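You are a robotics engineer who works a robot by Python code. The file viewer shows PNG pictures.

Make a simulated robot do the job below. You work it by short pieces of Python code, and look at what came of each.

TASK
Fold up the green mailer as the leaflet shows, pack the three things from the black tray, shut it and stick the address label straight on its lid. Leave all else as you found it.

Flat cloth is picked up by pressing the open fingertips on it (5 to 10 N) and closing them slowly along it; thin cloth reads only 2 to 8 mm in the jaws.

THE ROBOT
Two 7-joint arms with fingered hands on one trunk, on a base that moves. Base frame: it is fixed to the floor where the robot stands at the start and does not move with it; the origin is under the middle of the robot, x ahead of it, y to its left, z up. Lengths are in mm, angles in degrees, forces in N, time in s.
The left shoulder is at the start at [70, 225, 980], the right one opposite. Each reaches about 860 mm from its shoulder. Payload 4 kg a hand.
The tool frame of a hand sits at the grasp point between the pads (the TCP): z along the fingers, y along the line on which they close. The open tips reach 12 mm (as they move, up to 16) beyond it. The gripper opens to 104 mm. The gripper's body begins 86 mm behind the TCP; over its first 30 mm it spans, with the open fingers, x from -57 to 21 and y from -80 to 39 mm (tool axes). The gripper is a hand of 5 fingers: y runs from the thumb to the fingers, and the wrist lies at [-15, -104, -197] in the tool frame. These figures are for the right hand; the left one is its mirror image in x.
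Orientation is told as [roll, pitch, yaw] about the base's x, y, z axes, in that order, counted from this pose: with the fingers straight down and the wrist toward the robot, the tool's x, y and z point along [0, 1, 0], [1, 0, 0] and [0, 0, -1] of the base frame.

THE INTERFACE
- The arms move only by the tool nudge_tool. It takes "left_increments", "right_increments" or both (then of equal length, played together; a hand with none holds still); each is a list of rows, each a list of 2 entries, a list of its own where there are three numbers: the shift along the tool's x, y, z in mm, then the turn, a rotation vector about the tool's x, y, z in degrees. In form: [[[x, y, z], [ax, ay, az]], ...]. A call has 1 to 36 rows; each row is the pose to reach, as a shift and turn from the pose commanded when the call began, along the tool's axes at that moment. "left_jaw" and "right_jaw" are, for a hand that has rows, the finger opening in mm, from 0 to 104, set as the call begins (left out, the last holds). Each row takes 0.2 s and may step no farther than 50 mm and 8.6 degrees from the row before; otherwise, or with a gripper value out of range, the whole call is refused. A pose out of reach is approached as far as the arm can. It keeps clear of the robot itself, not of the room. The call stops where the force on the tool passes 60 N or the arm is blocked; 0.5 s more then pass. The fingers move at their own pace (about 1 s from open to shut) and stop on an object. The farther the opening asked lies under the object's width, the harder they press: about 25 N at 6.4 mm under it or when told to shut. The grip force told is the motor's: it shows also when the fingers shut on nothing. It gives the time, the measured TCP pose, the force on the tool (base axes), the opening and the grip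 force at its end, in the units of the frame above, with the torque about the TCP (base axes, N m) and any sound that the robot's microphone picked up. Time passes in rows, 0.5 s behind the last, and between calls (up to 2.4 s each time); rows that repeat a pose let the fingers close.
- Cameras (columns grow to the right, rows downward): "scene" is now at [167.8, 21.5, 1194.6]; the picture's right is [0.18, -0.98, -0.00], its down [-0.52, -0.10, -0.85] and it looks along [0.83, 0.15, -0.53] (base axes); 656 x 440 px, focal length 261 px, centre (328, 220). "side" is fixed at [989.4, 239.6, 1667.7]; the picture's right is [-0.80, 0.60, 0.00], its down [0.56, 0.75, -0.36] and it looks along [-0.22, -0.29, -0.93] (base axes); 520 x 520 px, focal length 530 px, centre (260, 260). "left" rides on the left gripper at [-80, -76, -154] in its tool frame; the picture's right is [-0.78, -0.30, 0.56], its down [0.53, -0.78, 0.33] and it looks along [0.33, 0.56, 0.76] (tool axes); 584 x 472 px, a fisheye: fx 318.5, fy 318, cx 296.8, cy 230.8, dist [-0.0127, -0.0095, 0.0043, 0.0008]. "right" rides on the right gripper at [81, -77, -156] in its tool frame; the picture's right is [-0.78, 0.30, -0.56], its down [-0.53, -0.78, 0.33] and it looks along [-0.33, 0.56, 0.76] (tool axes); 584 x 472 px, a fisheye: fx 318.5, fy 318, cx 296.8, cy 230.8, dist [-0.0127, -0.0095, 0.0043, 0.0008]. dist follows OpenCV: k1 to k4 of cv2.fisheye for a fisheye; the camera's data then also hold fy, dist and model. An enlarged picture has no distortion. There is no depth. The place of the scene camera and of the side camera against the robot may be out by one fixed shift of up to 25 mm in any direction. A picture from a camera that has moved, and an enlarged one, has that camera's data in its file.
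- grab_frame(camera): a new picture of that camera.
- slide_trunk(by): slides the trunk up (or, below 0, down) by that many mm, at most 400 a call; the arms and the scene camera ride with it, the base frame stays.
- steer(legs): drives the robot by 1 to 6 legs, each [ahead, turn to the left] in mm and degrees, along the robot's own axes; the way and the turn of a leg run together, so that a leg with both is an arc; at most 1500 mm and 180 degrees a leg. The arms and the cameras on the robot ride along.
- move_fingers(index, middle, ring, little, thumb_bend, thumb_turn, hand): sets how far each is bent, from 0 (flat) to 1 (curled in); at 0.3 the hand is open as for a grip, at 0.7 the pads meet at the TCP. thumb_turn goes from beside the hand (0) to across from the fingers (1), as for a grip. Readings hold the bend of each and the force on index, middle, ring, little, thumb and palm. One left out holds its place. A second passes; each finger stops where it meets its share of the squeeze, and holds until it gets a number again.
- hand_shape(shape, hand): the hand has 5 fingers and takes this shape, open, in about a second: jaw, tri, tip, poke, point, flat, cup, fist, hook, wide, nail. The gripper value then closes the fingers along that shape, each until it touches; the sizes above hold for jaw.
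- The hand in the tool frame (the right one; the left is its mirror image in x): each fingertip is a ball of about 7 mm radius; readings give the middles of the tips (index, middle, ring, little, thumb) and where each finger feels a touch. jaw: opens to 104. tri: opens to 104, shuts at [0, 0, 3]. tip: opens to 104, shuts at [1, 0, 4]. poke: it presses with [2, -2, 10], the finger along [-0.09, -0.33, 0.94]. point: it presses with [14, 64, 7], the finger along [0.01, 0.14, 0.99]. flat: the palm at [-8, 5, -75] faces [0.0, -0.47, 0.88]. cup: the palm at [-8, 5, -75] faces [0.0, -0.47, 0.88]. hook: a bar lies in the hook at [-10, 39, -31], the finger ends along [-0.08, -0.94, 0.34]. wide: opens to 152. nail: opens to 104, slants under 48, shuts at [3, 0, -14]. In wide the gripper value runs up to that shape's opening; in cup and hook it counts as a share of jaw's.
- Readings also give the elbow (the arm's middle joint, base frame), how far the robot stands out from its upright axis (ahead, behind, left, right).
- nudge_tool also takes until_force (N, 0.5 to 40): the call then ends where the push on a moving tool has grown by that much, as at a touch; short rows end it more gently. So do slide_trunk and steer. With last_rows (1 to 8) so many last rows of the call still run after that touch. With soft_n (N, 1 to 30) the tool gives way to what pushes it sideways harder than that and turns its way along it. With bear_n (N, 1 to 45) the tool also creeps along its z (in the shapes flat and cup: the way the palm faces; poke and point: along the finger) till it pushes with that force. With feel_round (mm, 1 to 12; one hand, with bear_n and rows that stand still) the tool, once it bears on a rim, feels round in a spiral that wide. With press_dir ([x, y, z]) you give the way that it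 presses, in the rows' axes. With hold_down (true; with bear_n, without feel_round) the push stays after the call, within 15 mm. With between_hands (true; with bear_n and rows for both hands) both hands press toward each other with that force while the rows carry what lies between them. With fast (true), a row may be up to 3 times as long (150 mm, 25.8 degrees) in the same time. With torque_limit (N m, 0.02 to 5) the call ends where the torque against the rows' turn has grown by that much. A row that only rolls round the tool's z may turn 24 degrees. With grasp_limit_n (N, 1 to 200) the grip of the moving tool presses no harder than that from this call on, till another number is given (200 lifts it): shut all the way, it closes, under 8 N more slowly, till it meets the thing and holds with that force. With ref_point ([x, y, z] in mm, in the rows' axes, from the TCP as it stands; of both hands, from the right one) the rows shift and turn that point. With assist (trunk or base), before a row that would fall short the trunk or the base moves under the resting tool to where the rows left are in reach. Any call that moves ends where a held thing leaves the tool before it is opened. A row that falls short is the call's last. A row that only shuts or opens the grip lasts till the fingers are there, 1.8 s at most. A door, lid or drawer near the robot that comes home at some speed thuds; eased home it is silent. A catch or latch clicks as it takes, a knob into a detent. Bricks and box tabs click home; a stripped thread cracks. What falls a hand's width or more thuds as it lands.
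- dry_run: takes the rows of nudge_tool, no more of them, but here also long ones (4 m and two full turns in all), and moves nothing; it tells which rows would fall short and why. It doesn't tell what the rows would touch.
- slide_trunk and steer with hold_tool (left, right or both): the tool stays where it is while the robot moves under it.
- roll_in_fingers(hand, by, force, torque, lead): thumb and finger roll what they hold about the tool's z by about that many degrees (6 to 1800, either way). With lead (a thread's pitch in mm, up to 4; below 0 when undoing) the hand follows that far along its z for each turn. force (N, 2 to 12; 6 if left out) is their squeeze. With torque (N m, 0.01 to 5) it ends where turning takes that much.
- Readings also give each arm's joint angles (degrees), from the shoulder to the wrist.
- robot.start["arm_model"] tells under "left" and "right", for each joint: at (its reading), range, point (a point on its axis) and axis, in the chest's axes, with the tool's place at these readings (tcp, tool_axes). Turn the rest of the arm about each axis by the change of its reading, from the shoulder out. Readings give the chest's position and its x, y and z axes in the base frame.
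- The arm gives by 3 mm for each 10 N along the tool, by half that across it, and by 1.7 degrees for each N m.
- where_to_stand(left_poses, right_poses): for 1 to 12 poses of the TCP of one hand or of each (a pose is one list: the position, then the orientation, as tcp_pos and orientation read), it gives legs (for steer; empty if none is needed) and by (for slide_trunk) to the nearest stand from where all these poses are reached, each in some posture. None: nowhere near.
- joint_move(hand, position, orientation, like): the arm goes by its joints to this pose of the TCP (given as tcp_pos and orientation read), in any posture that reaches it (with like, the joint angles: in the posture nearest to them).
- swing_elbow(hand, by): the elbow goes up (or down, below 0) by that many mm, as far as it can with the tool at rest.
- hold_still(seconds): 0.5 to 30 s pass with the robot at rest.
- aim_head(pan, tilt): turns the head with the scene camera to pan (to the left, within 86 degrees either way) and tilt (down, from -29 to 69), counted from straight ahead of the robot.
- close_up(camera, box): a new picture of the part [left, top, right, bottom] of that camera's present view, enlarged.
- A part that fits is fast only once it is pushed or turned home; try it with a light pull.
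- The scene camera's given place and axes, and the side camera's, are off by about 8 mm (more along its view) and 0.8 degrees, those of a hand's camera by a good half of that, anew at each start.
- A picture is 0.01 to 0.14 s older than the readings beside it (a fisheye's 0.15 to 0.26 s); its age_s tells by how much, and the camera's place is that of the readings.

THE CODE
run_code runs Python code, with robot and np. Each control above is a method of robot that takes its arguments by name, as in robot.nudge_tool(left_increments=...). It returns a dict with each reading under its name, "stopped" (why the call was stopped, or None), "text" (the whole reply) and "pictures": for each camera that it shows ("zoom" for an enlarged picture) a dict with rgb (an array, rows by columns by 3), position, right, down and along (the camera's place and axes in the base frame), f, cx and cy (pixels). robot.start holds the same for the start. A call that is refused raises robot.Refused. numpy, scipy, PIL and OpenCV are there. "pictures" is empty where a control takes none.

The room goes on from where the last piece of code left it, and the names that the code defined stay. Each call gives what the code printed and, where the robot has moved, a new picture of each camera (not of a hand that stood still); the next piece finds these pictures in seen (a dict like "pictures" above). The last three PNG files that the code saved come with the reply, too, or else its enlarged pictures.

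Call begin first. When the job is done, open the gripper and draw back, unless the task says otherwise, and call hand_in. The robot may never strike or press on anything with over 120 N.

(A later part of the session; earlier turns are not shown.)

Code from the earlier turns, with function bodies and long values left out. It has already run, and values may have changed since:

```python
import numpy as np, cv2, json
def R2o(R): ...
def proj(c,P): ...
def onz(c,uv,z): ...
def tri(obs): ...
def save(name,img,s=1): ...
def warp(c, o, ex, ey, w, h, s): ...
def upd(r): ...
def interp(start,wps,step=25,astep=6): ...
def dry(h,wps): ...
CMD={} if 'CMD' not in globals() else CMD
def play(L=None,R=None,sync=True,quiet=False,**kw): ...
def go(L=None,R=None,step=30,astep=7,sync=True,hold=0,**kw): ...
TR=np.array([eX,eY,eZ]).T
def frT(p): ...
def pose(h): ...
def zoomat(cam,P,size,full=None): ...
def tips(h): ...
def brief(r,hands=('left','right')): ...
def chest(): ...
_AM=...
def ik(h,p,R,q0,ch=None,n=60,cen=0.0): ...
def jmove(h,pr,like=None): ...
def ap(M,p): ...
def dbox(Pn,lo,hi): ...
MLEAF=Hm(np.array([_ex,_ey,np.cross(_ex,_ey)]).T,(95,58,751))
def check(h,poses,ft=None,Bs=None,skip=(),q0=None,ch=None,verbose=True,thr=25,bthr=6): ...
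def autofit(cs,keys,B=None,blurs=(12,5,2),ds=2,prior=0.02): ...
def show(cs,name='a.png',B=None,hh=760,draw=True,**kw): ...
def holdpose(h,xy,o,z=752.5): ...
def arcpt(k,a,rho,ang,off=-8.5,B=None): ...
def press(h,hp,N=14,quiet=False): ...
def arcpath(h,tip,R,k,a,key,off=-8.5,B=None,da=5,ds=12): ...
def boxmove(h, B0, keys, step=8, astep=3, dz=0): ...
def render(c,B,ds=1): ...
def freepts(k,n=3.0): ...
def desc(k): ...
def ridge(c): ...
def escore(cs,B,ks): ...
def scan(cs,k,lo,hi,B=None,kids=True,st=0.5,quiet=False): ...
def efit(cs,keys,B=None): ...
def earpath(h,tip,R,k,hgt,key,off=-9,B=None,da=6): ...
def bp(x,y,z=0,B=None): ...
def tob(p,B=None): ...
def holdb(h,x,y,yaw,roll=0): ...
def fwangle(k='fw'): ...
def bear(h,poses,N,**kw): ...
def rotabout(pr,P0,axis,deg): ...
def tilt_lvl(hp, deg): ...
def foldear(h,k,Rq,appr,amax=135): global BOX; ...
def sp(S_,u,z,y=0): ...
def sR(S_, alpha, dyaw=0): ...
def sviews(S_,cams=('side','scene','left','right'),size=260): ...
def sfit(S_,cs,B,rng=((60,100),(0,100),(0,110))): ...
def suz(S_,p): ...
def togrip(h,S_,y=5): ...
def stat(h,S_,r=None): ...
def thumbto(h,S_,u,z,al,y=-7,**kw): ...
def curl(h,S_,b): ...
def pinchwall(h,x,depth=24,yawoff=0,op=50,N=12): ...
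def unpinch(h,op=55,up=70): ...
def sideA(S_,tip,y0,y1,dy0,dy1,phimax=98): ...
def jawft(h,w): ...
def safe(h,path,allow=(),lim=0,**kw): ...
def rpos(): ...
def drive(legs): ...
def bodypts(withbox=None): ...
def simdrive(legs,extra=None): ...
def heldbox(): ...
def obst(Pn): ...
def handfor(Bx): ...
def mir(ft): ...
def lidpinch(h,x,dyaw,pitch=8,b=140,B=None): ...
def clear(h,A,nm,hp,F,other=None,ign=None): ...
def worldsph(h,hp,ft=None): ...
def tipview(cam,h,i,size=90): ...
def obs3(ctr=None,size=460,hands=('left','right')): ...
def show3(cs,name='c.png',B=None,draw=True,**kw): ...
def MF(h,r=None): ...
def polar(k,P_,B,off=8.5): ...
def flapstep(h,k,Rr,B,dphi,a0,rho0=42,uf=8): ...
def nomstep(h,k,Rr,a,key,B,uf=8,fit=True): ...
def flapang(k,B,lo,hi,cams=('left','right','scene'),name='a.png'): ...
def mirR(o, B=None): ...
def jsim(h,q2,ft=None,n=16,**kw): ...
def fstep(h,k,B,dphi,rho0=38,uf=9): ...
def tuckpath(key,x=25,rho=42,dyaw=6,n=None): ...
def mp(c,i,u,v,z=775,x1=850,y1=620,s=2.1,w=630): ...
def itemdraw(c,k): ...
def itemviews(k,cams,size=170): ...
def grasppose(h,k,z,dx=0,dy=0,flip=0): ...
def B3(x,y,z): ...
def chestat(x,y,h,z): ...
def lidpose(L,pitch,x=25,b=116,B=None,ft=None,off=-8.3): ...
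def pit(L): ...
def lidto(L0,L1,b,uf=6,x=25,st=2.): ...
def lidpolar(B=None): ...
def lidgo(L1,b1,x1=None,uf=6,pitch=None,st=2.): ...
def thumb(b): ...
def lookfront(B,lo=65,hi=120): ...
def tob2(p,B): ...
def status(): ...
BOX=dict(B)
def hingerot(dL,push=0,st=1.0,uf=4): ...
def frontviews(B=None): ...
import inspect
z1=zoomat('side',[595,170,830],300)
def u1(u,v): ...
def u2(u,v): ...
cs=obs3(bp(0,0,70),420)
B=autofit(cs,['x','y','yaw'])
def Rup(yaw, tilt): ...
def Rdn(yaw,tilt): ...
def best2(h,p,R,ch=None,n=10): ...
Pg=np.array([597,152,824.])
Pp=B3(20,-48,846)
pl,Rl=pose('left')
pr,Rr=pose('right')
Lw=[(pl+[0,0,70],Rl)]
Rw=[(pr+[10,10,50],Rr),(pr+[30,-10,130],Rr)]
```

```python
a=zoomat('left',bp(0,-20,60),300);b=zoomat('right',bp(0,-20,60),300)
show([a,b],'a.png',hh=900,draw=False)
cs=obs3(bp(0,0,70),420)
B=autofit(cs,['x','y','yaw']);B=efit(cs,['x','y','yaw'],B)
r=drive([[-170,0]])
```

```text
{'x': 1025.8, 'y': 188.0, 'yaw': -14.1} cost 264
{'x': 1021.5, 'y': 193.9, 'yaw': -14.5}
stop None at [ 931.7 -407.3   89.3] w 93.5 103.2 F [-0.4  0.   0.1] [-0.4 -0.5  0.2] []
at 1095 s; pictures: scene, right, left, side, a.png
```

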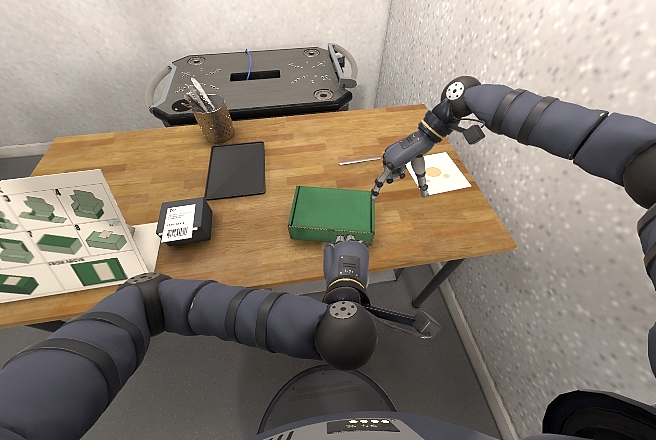

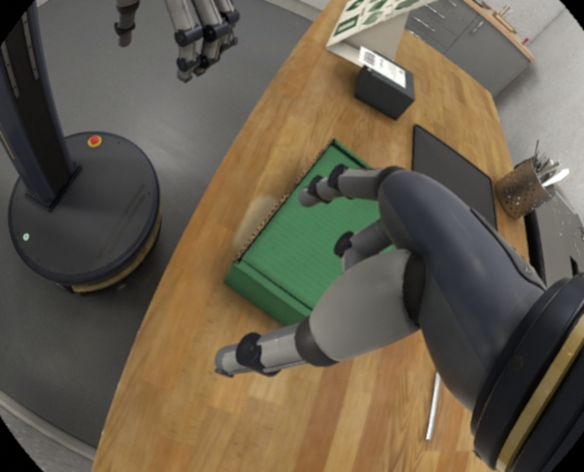

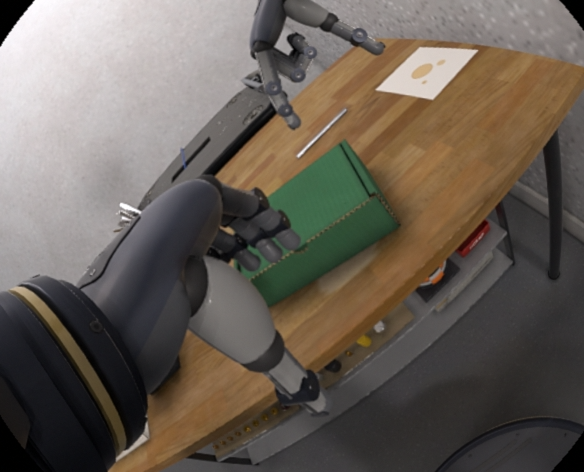

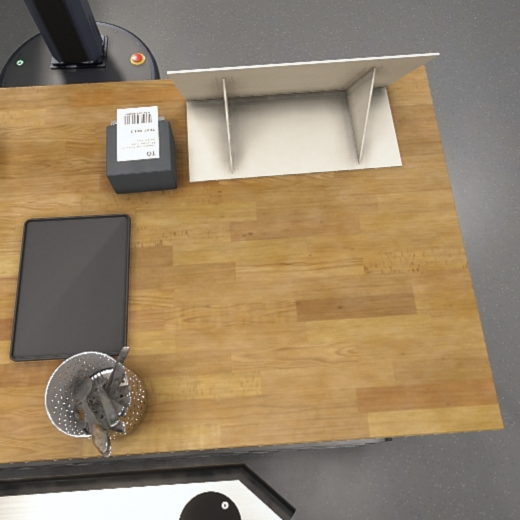

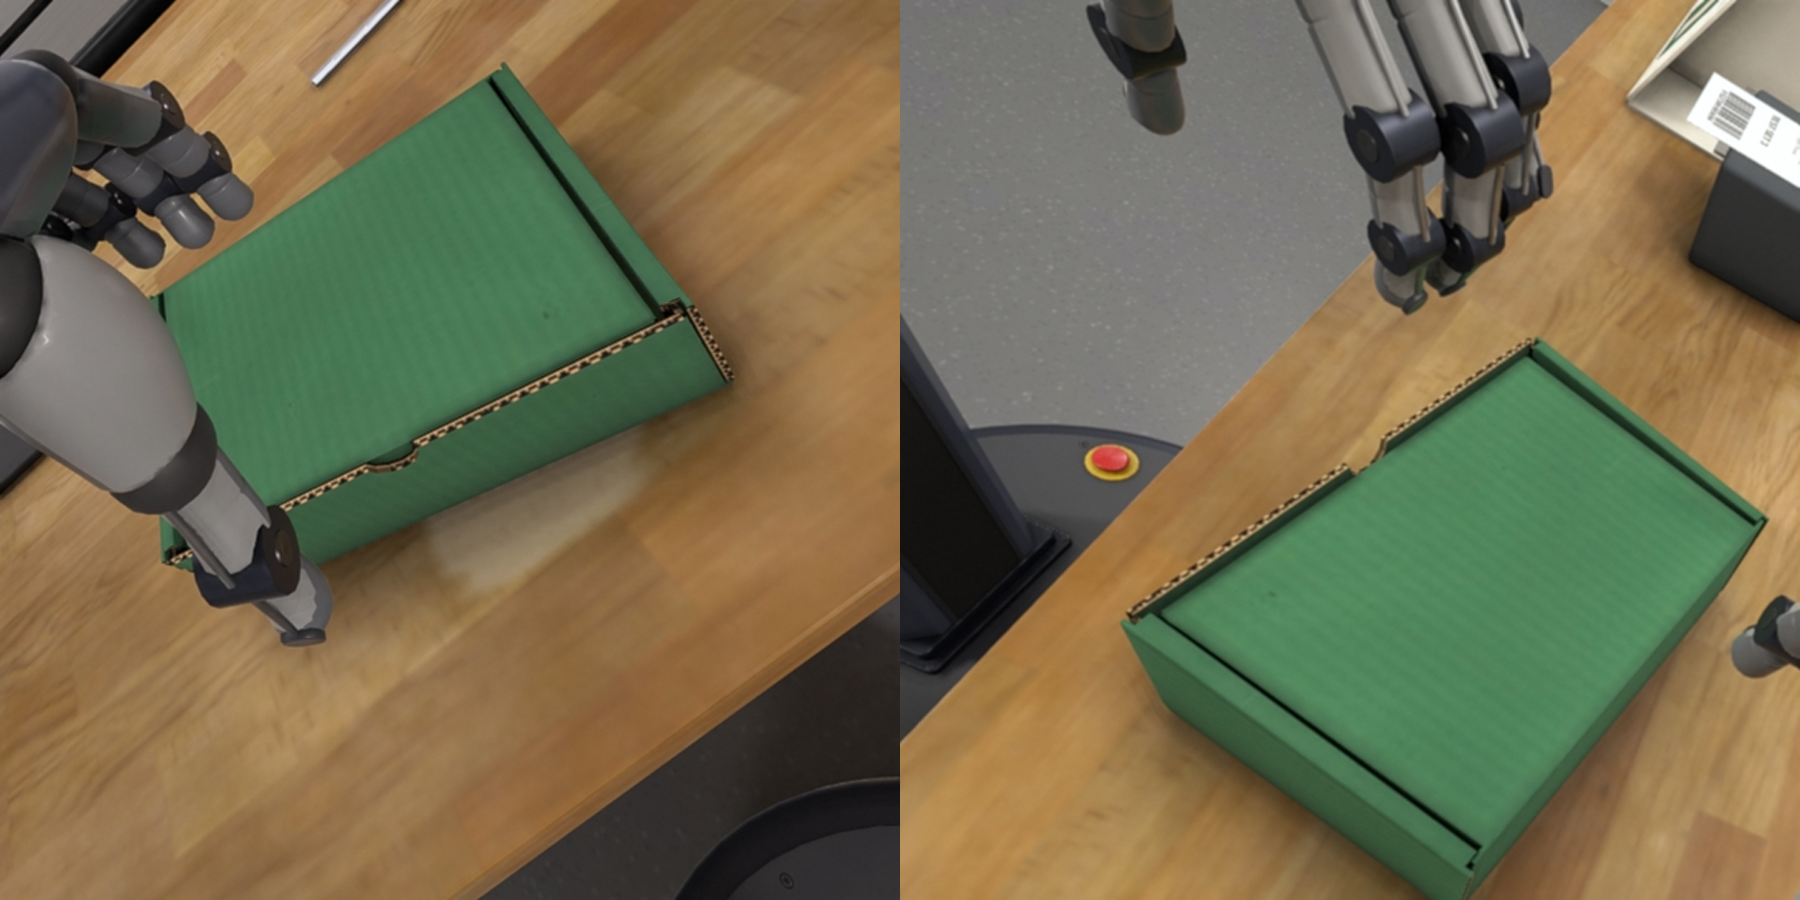

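```python
r=upd(robot.aim_head(pan=35,tilt=38))
c=zoomat('scene',ap(MLEAF,[280,120,0]),330)
im=warp(c,ap(MLEAF,[100,300,0]),MLEAF[:3,0],-MLEAF[:3,1],330,310,3.2);save('a.png',im)
c=zoomat('scene',ap(MLEAF,[330,90,0]),190)
im=warp(c,ap(MLEAF,[210,200,0]),MLEAF[:3,0],-MLEAF[:3,1],220,210,5);save('b.png',im)
```

```text
at 1097 s; pictures: scene, side, a.png, b.png
```

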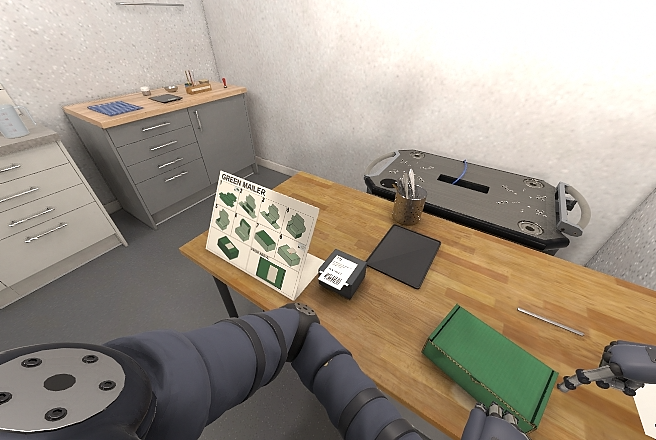

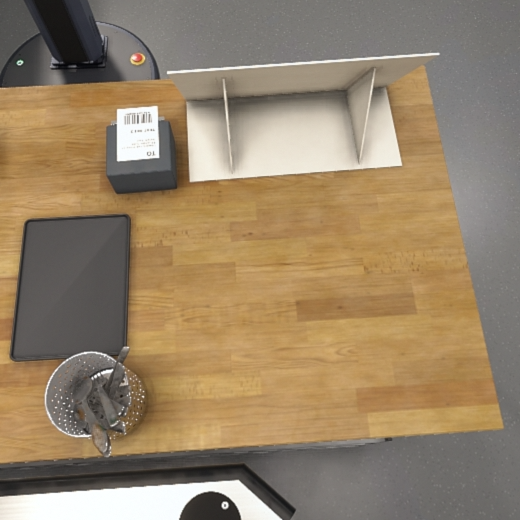

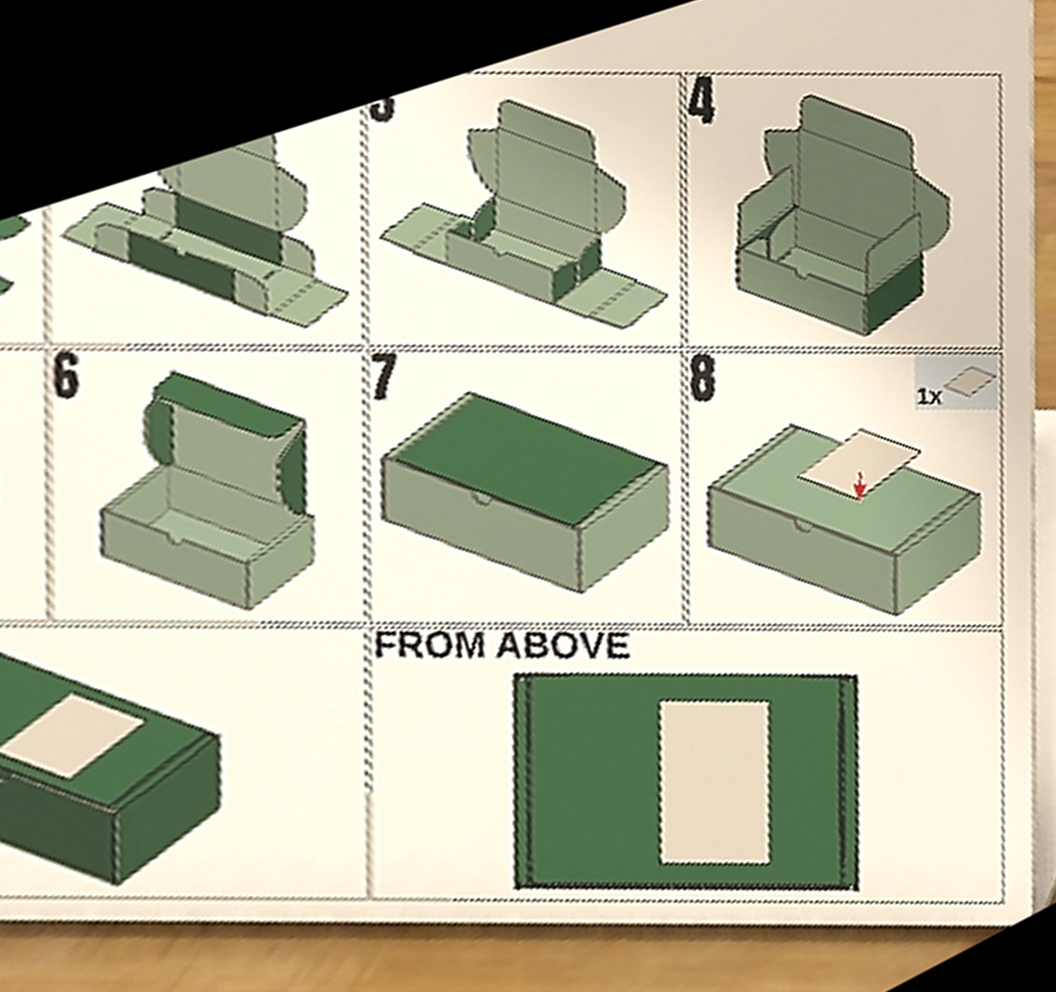

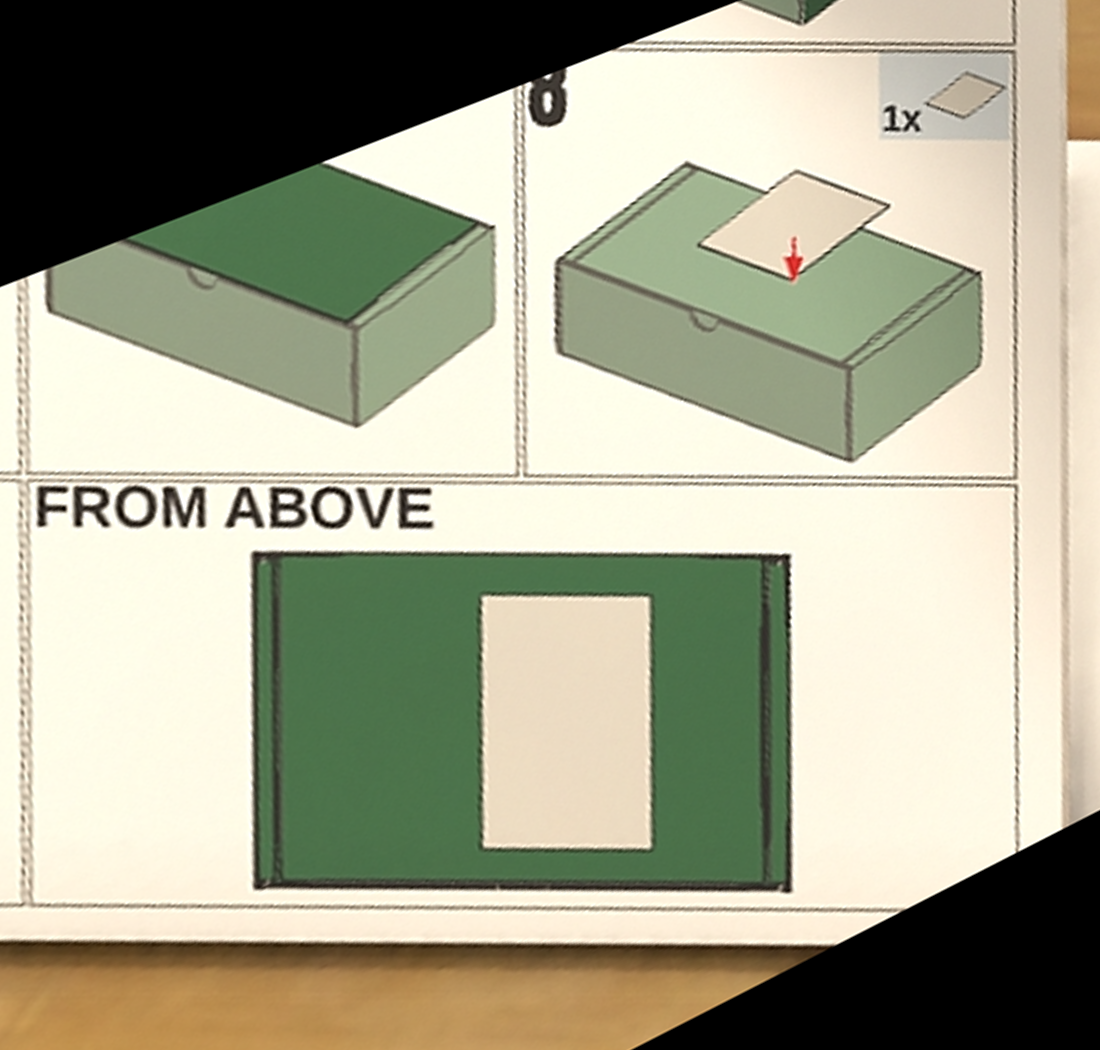

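```python
r=upd(robot.aim_head(pan=15,tilt=45))
r=upd(robot.hand_shape(shape='jaw',hand='left'));brief(r,['left'])
P1=(np.array([760,20,950.]),Rup(90,5))
q,e,m,pts=ik('left',*P1,[45,40,-80,100,5,-60,-100],cen=0.3);print(q,e,m,pts[3]);jsim('left',q)
for pp in [(np.array([597,100,830.]),Rup(92,3)),(np.array([597,152,824.]),Rup(92,3)),(B3(20,-46,846),Rup(76,15))]:
    q2,e,m,pts=ik('left',*pp,q,cen=0.3);print(q2,e,m,pts[3],pts[5])
print(chest())
```

```text
t=1098.7 stop=None
 l p=[1022.2  -55.7  938.6] o=[  0.2 -15.8  75.5] F=[ 0.1 -0.2 -1. ] T=[-0.02, -0.0, 0.0] w=97.2 g=0.0 ff=[0.1, 0.0, 0.1, 0.1, 0.0, 0.1] q=[45, 8, -92, 125, -8, -107, 80] el=[689, -101, 1018]
[ 27.   50.4 -73.4 140.8  -8.1 -88.5 -99.6] 4.07931552202228e-06 3.205324419926967 [ 469.5 -220.6 1053.6]
left joint path {'table': 123, 'printer': 118, 'box': 130, 'other': 112}
[ 20.1  64.8 -67.9 109.8 -14.1 -45.  -86.9] 7.373534537075323e-07 34.189306304347156 [ 419.9 -266.1 1106.6] [618.7 -90.9 944.6]
[ 28.3  59.8 -70.7 100.9  -7.7 -41.4 -91.6] 7.92321138440854e-07 43.08905070759171 [ 435.3 -235.3 1094.4] [618.7 -38.9 938.6]
[  50.4    4.8  -89.2   85.    13.8  -72.7 -103.4] 5.885453019861429e-07 27.809727035731083 [ 706.3  -77.5 1041.1] [1009.3  -24.3  998. ]
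(array([ 933.2, -406.4, 1251.5]), array([[ 0., -1.,  0.],
       [ 1.,  0.,  0.],
       [-0.,  0.,  1.]]))
at 1099 s; pictures: scene, left, side
```

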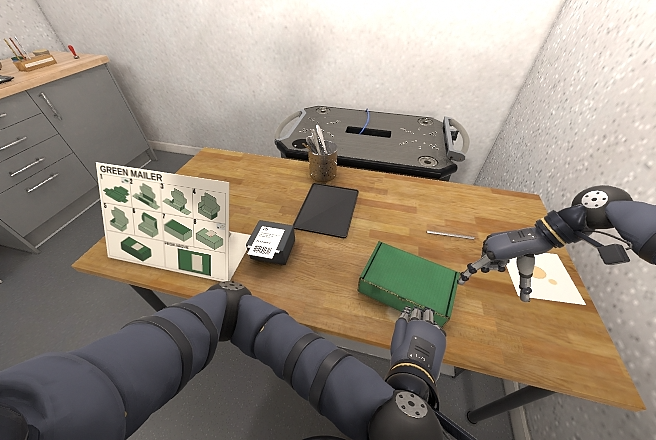

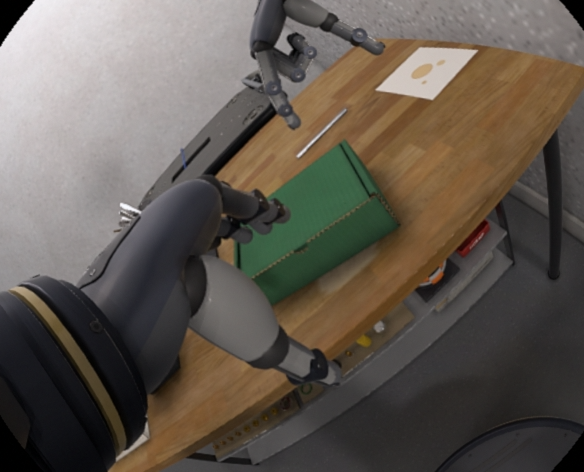

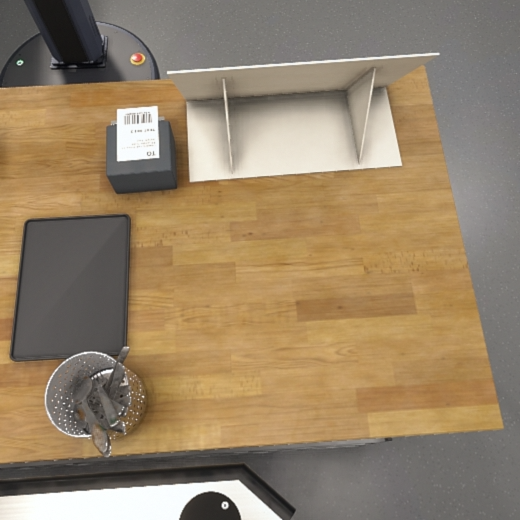

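```python
P1=(np.array([775,100,915.]),Rup(90,8))
q,e,m,pts=ik('left',*P1,[45,40,-80,100,5,-60,-100],cen=0.3);print(q,e,m,pts[3])
c_=jsim('left',q)
assert c_>60
r=jmove('left',P1,q)
```

```text
[ 42.1  45.4 -80.  124.3   4.2 -79.7 -97.1] 0.004127167976268513 19.70801920405364 [ 491.2 -161.4 1071.7]
left joint path {'table': 97, 'printer': 101, 'box': 75, 'other': 112}
t=1104.7 stop=None
 l p=[774.1 100.8 913.8] o=[  1.1  82.2 -89.1] F=[-1.1  0.1  0.9] T=[0.03, 0.02, 0.0] w=97.3 g=0.1 ff=[0.1, 0.0, 0.0, 0.0, 0.0, 0.0] q=[42, 46, -80, 124, 4, -79, -97] el=[492, -162, 1073]
at 1105 s; pictures: scene, left, side
```

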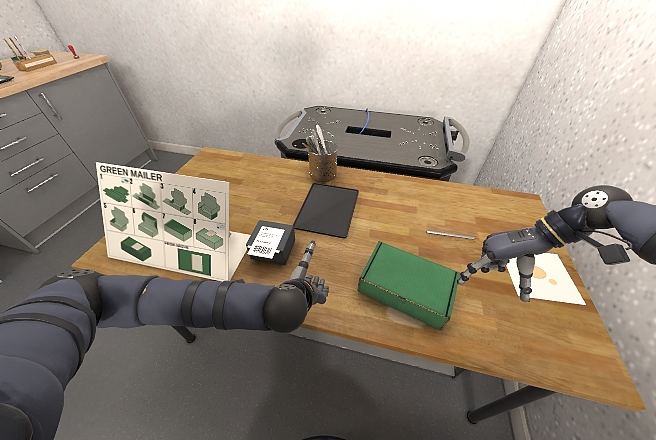

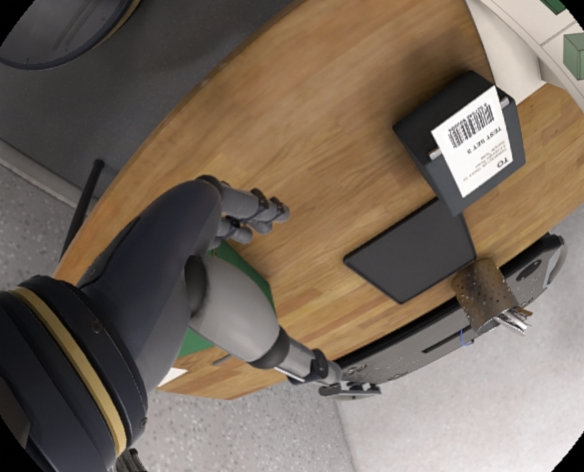

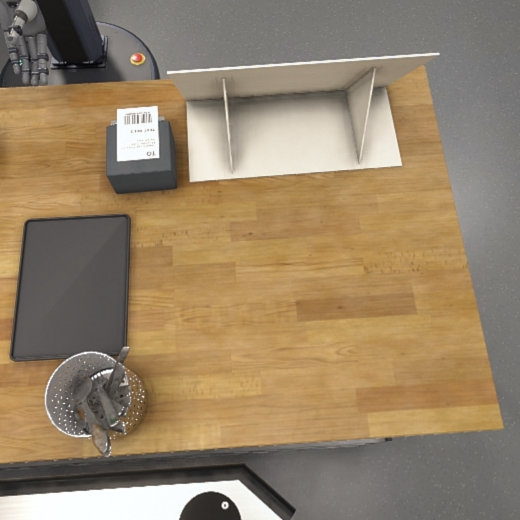

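```python
zl=zoomat('left',[595,190,815],190);zs=zoomat('scene',[595,190,815],190)
show([zl,zs],'a.png',hh=760,draw=False)
def setjaw(h,w,n=3,**kw):
    return go(**{h[0].upper():[pose(h)] if h not in CMD else [CMD[h]]},sync=False,hold=n,quiet=True,**{h+'_jaw':w},**kw)
for sh in ('tri','jaw'):
    upd(robot.hand_shape(shape=sh,hand='left'))
    for w in (40,20,8,0):
        r=setjaw('left',w);print(sh,w,r['left_gripper_width'],r['left_fingertips'],r['left_finger forces'],r['left_grasp_force'],[k for k in r if 'bend' in k and 'left' in k and print(r[k])])
```

```text
[0.55, 0.55, 0.95, 0.96, 0.55, 1.0]
tri 40 39.4 [[-8.9, 27.8, 3.5], [9.0, 26.6, 3.9], [24.6, -7.3, -54.7], [37.7, -7.8, -61.5], [0.1, -26.9, 3.1]] [0.0, 0.0, 0.0, 0.0, 0.0, 0.1] 0.2 []
[0.62, 0.62, 0.95, 0.96, 0.62, 1.0]
tri 20 20.9 [[-9.2, 16.9, 3.3], [9.8, 16.3, 3.6], [25.4, -7.7, -55.5], [35.7, -8.8, -62.7], [0.1, -16.5, 2.7]] [0.0, 0.0, 0.0, 0.0, 0.0, 0.0] 0.1 []
[0.66, 0.67, 0.95, 0.96, 0.68, 1.0]
tri 8 6.4 [[-9.0, 10.8, 4.1], [10.1, 10.6, 3.4], [25.4, -7.7, -55.5], [37.0, -7.8, -62.7], [0.4, -12.3, 3.1]] [0.0, 0.0, 0.0, 0.1, 0.0, 0.0] 0.1 []
[0.7, 0.71, 1.0, 1.0, 0.7, 1.0]
tri 0 0.1 [[-8.6, 3.1, 3.4], [9.4, 3.5, 2.9], [24.7, -6.6, -62.9], [35.4, -6.9, -68.2], [0.2, -1.6, 2.2]] [0.0, 0.0, 0.0, 0.1, 0.0, 0.0] 14.2 []
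[0.55, 0.55, 0.54, 0.54, 0.55, 1.0]
jaw 40 39.8 [[-5.8, 27.3, 4.2], [11.0, 27.1, 3.3], [27.2, 27.5, 0.5], [42.2, 29.9, -12.2], [0.3, -28.5, 2.4]] [0.1, 0.0, 0.0, 0.1, 0.0, 0.0] 0.1 []
[0.63, 0.63, 0.62, 0.63, 0.62, 1.0]
jaw 20 21.2 [[-6.1, 17.4, 3.9], [11.2, 17.3, 3.5], [26.5, 18.4, 0.4], [42.1, 19.0, -12.2], [-0.2, -16.8, 3.5]] [0.0, 0.0, 0.1, 0.1, 0.0, 0.0] 0.0 []
[0.68, 0.67, 0.67, 0.67, 0.67, 1.0]
jaw 8 8.0 [[-5.9, 10.8, 4.1], [10.4, 10.3, 3.3], [27.7, 12.6, -0.1], [41.8, 13.9, -11.5], [0.6, -11.7, 3.0]] [0.0, 0.1, 0.1, 0.0, 0.0, 0.0] 0.1 []
[0.7, 0.71, 0.71, 0.71, 0.7, 1.0]
jaw 0 0.0 [[-5.7, 5.8, 4.1], [10.1, 3.5, 3.9], [27.1, 2.8, 1.3], [43.0, 5.1, -11.9], [-0.7, -2.4, 1.9]] [0.0, 0.0, 0.1, 0.0, 0.0, 0.1] 14.5 []
at 1123 s; pictures: scene, left, side, a.png
```

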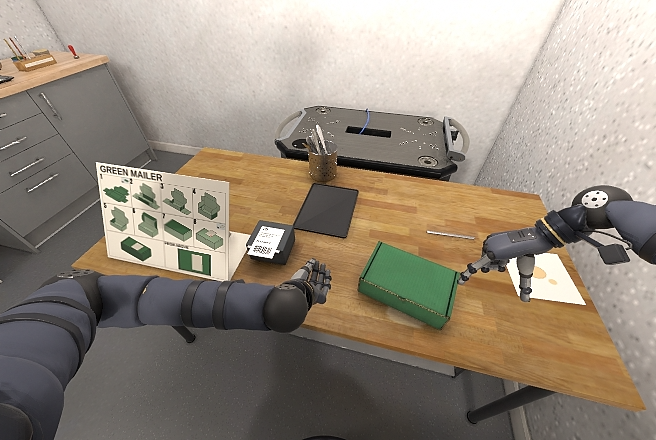

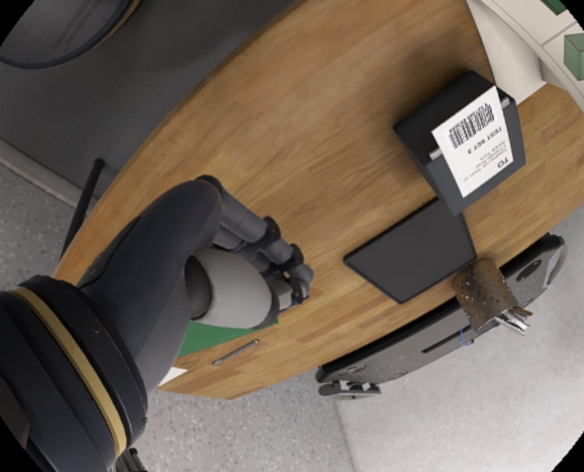

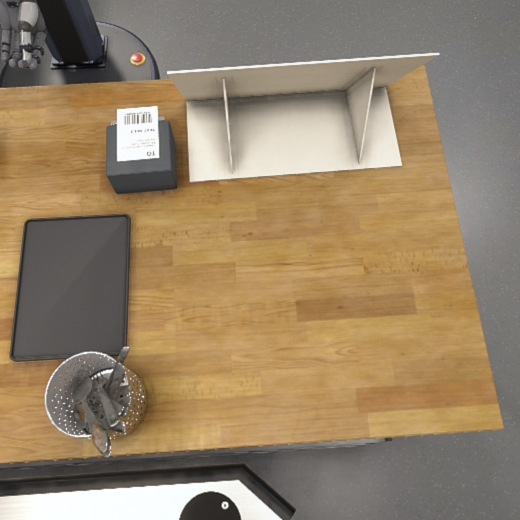

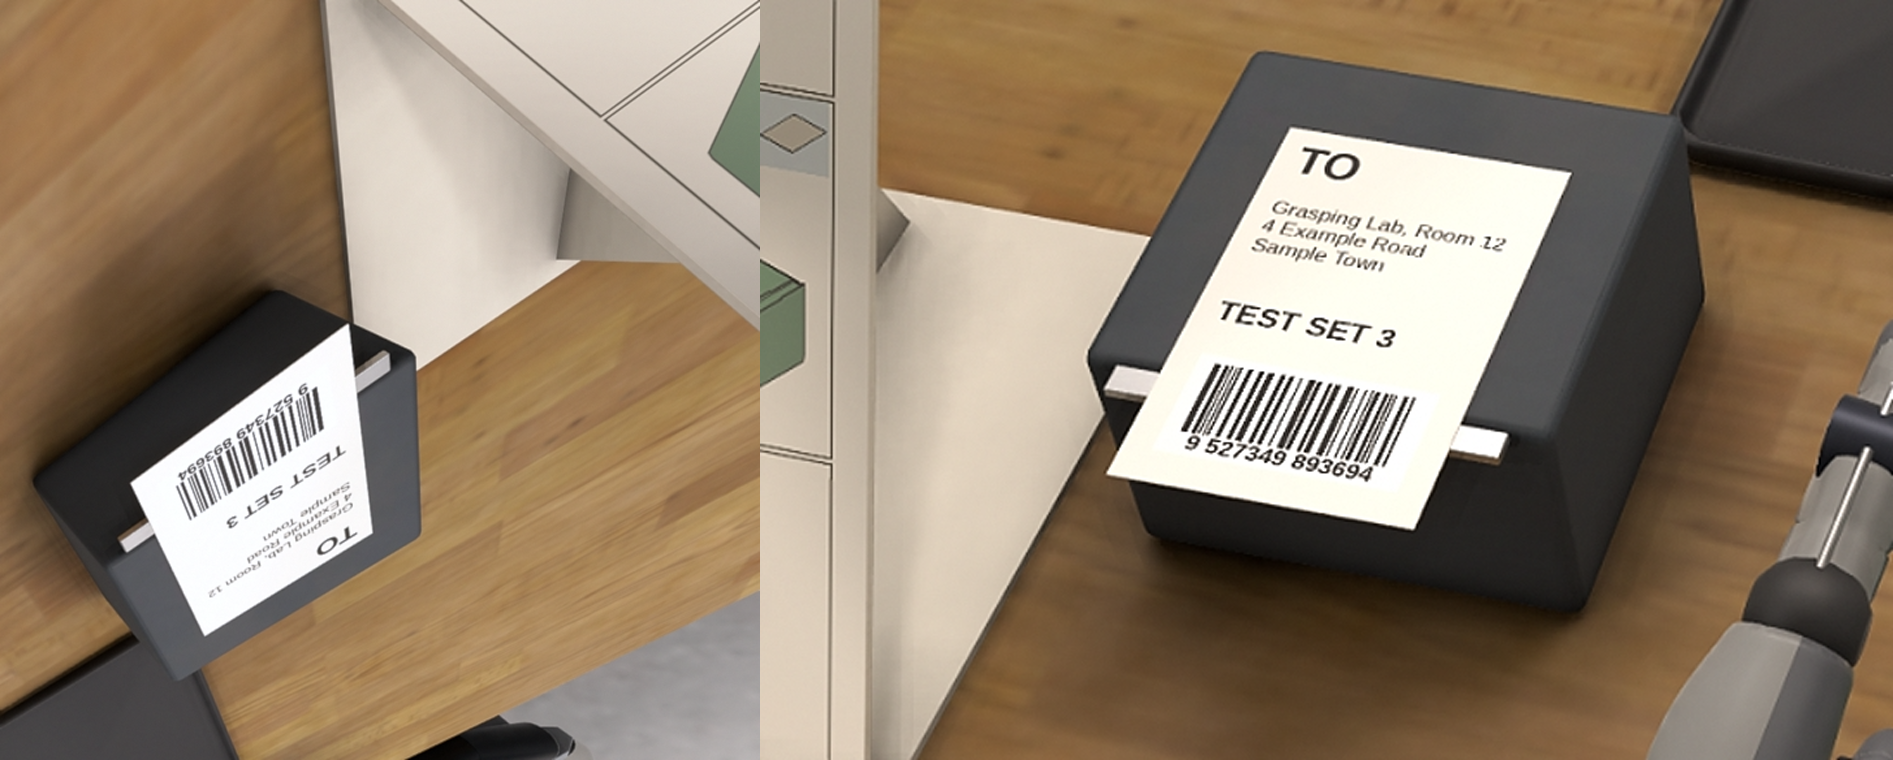

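```python
sl=760/zl['rgb'].shape[0];ss=760/zs['rgb'].shape[0]
def ul(u,v): return (u/sl,v/sl)
def us(u,v): return ((u-760)/ss,v/ss)
print(zl['rgb'].shape)
LC={}
for nm,a,b,c in (('BL',(349,323),(1106,475),(480,320)),('BR',(131,484),(1414,530),(278,337)),('TR',(205,636),(1571,172),(279,597)),('TL',(373,532),(1289,127),(489,579)),('barR',(119,543),(1503,456),(247,395)),('barL',(388,351),(1105,390),(513,373))):
    A=tri([(zl,ul(*a)),(zs,us(*b)),(z1,u1(*c))]);LC[nm]=A[0]
    print(nm,A,'l+side',tri([(zl,ul(*a)),(z1,u1(*c))]),'l+scene',tri([(zl,ul(*a)),(zs,us(*b))]))
```

```text
(584, 584, 3)
BL (array([560.4, 142.4, 824.4]), array([1.6, 2.8, 1.8])) l+side (array([559.9, 140.7, 823.6]), array([0.7, 0.7])) l+scene (array([553.2, 153.5, 811. ]), array([0.9, 0.9]))
BR (array([636.9, 145.8, 824.6]), array([1.5, 2.4, 1.8])) l+side (array([636.5, 144.2, 823.8]), array([0.9, 0.9])) l+scene (array([634.5, 153.5, 815.6]), array([0.7, 0.7]))
TR (array([631.9, 259.8, 825. ]), array([1. , 2. , 1.8])) l+side (array([631.5, 258.5, 824.4]), array([0.8, 0.8])) l+scene (array([630.9, 265.5, 820.4]), array([0.1, 0.1]))
TL (array([555.5, 256.6, 824.8]), array([1.1, 2.2, 1.6])) l+side (array([555. , 255.3, 824.2]), array([0.6, 0.6])) l+scene (array([552.7, 263.4, 819. ]), array([0.6, 0.6]))
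barR (array([648.2, 170.9, 823.6]), array([1.8, 2.9, 2.4])) l+side (array([647.8, 169. , 822.7]), array([1.2, 1.2])) l+scene (array([646.5, 179.2, 815. ]), array([0.9, 0.9]))
barL (array([547.8, 166.2, 823. ]), array([1.9, 3. , 1.7])) l+side (array([547.2, 164.3, 822.1]), array([0.4, 0.4])) l+scene (array([540.6, 177.4, 810.5]), array([1.2, 1.2]))
at 1123 s; pictures: none, as the robot has not moved
```

```python
upd(robot.hand_shape(shape='tri',hand='left'))
r=setjaw('left',30)
E0=np.array([598.2,142.7,823.8]);dl=np.array([np.cos(np.radians(92.5)),np.sin(np.radians(92.5)),0])
RG=Rup(92.5,0)
wp=[(E0-dl*60+[60,0,60],Rup(92.5,3)),(E0-dl*55+[0,0,20],RG),(E0-dl*35,RG)]
path=interp(pose('left'),wp,25,5)
check('left',path)
print(dry('left',[(frT(p),TR@R) for p,R in wp]) if False else '')
r=play(L=path,sync=True)
```

```text
left rows 10 min joint margin 19 at 1 [37, 53, -78, 125, -1, -73, -95] ik err 0.0 at 0
  printer-index -8@9; printer-little 12@9; printer-middle -8@9; printer-ring 8@9; printer-thumb -8@9; table-middle 24@9

t=1128.6 stop=None
 l p=[599.3 107.3 825.4] o=[ -32.1   89.5 -119.5] F=[0.2 0.  0.2] T=[-0.01, -0.02, 0.01] w=29.0 g=0.0 ff=[0.1, 0.1, 0.0, 0.0, 0.0, 0.0] q=[30, 64, -80, 107, -20, -47, -78] el=[424, -244, 1112]
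at 1129 s; pictures: scene, left, side
```

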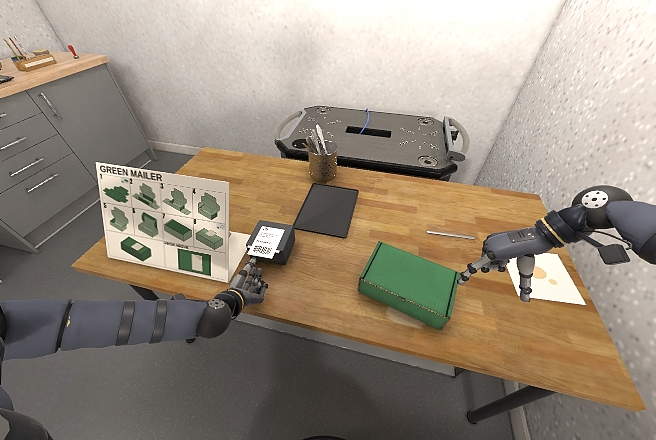

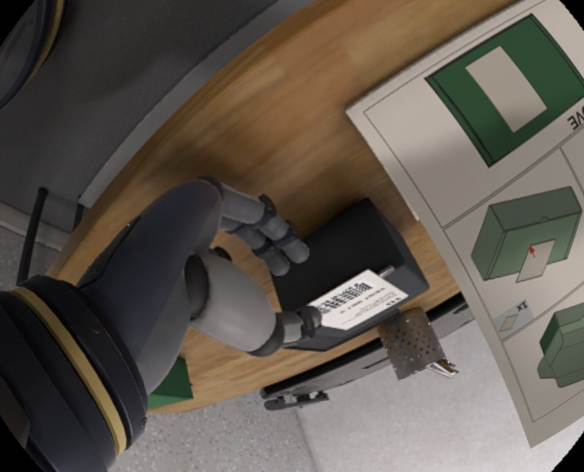

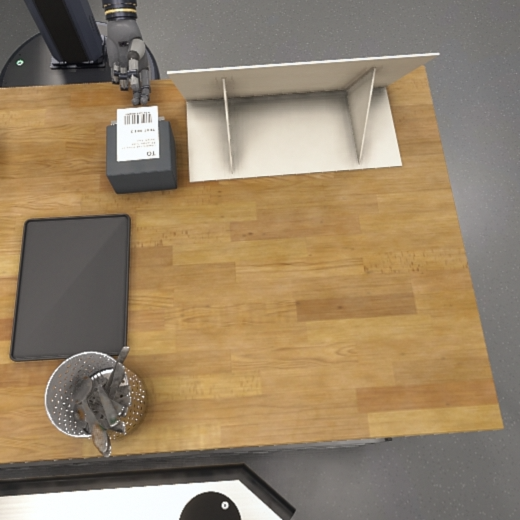

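```python
_obst_old=obst
def obst(Pn):
    o=_obst_old(Pn);o['printer']=np.minimum(dbox(Pn,(531,175,750),(658,289,824)),dbox(Pn,(546,165,820),(649,178,824)));return o
def labelpoly(E,d,n=np.array([0,0,1.])):
    x=np.cross(d,n);return np.array([E-x*38.2,E+x*38.2,E+x*38.2+d*114.3,E-x*38.2+d*114.3])
def drawpts(c,s,polys_=(),dots=(),im=None):
    if im is None: im=cv2.resize(np.ascontiguousarray(c['rgb']),None,fx=s,fy=s,interpolation=cv2.INTER_CUBIC)
    for pl in polys_:
        pl=np.vstack([pl,pl[:1]]);d=np.vstack([np.linspace(pl[i],pl[i+1],8) for i in range(len(pl)-1)])
        cv2.polylines(im,[np.round((proj(c,d)*s-0.5)*16).astype(np.int32)],False,(255,0,255),1,cv2.LINE_AA,4)
    for P_,r_ in dots:
        u=proj(c,P_)*s-0.5;rr=r_*c['f']*s/np.dot(P_-c['position'],c['along'])
        cv2.circle(im,(int(u[0]*16),int(u[1]*16)),int(rr*16),(0,255,0),1,cv2.LINE_AA,4)
    return im
def showl(cs,name,polys_=(),dots=(),hh=760):
    hh=min(hh,int(1940/sum(c['rgb'].shape[1]/c['rgb'].shape[0] for c in cs)))
    ims=[]
    for c in cs:
        im=drawpts(c,hh/c['rgb'].shape[0],polys_,dots);ims.append(cv2.resize(im,(im.shape[1],hh)))
    save(name,np.hstack(ims));return hh
zl=zoomat('left',E0+[0,-5,0],130);zd=zoomat('side',E0+[0,10,0],170)
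T_=tips('left')
print(showl([zl,zd],'a.png',[labelpoly(E0,dl)],[(T_[i],7) for i in (0,1,4)],hh=950),T_)
```

```text
950 [[589.6 110.9 802.9]
 [608.  111.5 804. ]
 [626.7  53.4 832.1]
 [638.8  47.9 835. ]
 [599.3 110.6 848.7]]
at 1129 s; pictures: a.png
```

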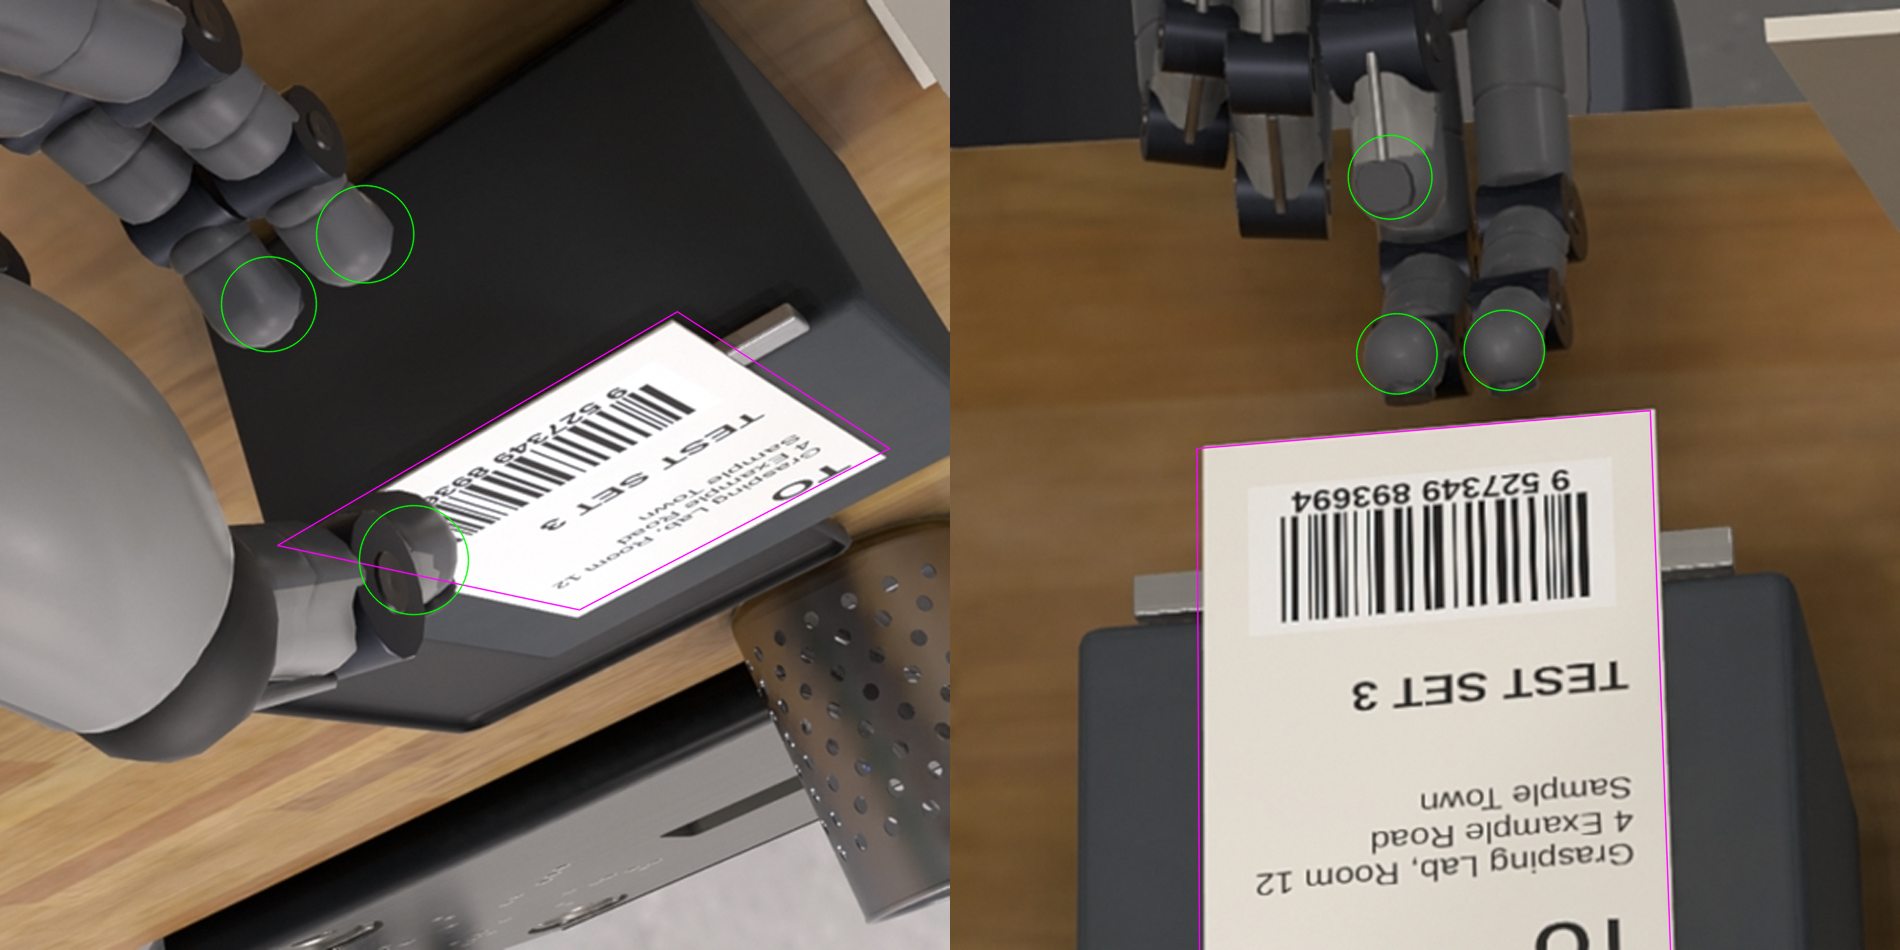

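```python
sl=950/zl['rgb'].shape[0];sd=950/zd['rgb'].shape[0]
print(tri([(zl,(672/sl,320/sl)),(zd,((1655-950)/sd,409/sd))]),tri([(zl,(886/sl,457/sl)),(z1,u1(489,579))]),tri([(zl,(580/sl,617/sl)),(z1,u1(279,597))]))
E0=np.array([597.8,143.0,824.8])
r=go(L=[(E0+dl*9.0,RG)],step=8,sync=True,hold=2,until_force=3)
zl=zoomat('left',E0+[0,10,0],110);zd=zoomat('side',E0+[0,10,0],130)
T_=tips('left')
print(showl([zl,zd],'a.png',[labelpoly(E0,dl)],[(T_[i],7) for i in (0,1,4)],hh=950),T_)
```

```text
(array([560.2, 140.9, 824.3]), array([1.1, 1.1])) (array([555.4, 255.2, 824.8]), array([1.1, 1.1])) (array([631.2, 258.5, 825. ]), array([0.7, 0.7]))
t=1131.0 stop=None
 l p=[599.1 150.5 825.4] o=[138.8  89.8  51.6] F=[-0.2 -0.6 -0.5] T=[-0.0, -0.04, 0.01] w=29.0 g=0.0 ff=[0.0, 0.1, 0.0, 0.0, 0.1, 0.1] q=[34, 60, -80, 100, -16, -43, -81] el=[435, -223, 1100]
  > left_mean force: [-0.09, -0.24, 0.02]
  > right_mean force: [0.05, 0.25, -0.33]
950 [[589.5 154.3 802.9]
 [607.9 154.9 804.1]
 [626.6  96.6 831.7]
 [638.7  91.2 834.6]
 [598.9 153.6 848.7]]
at 1131 s; pictures: scene, left, side, a.png
```

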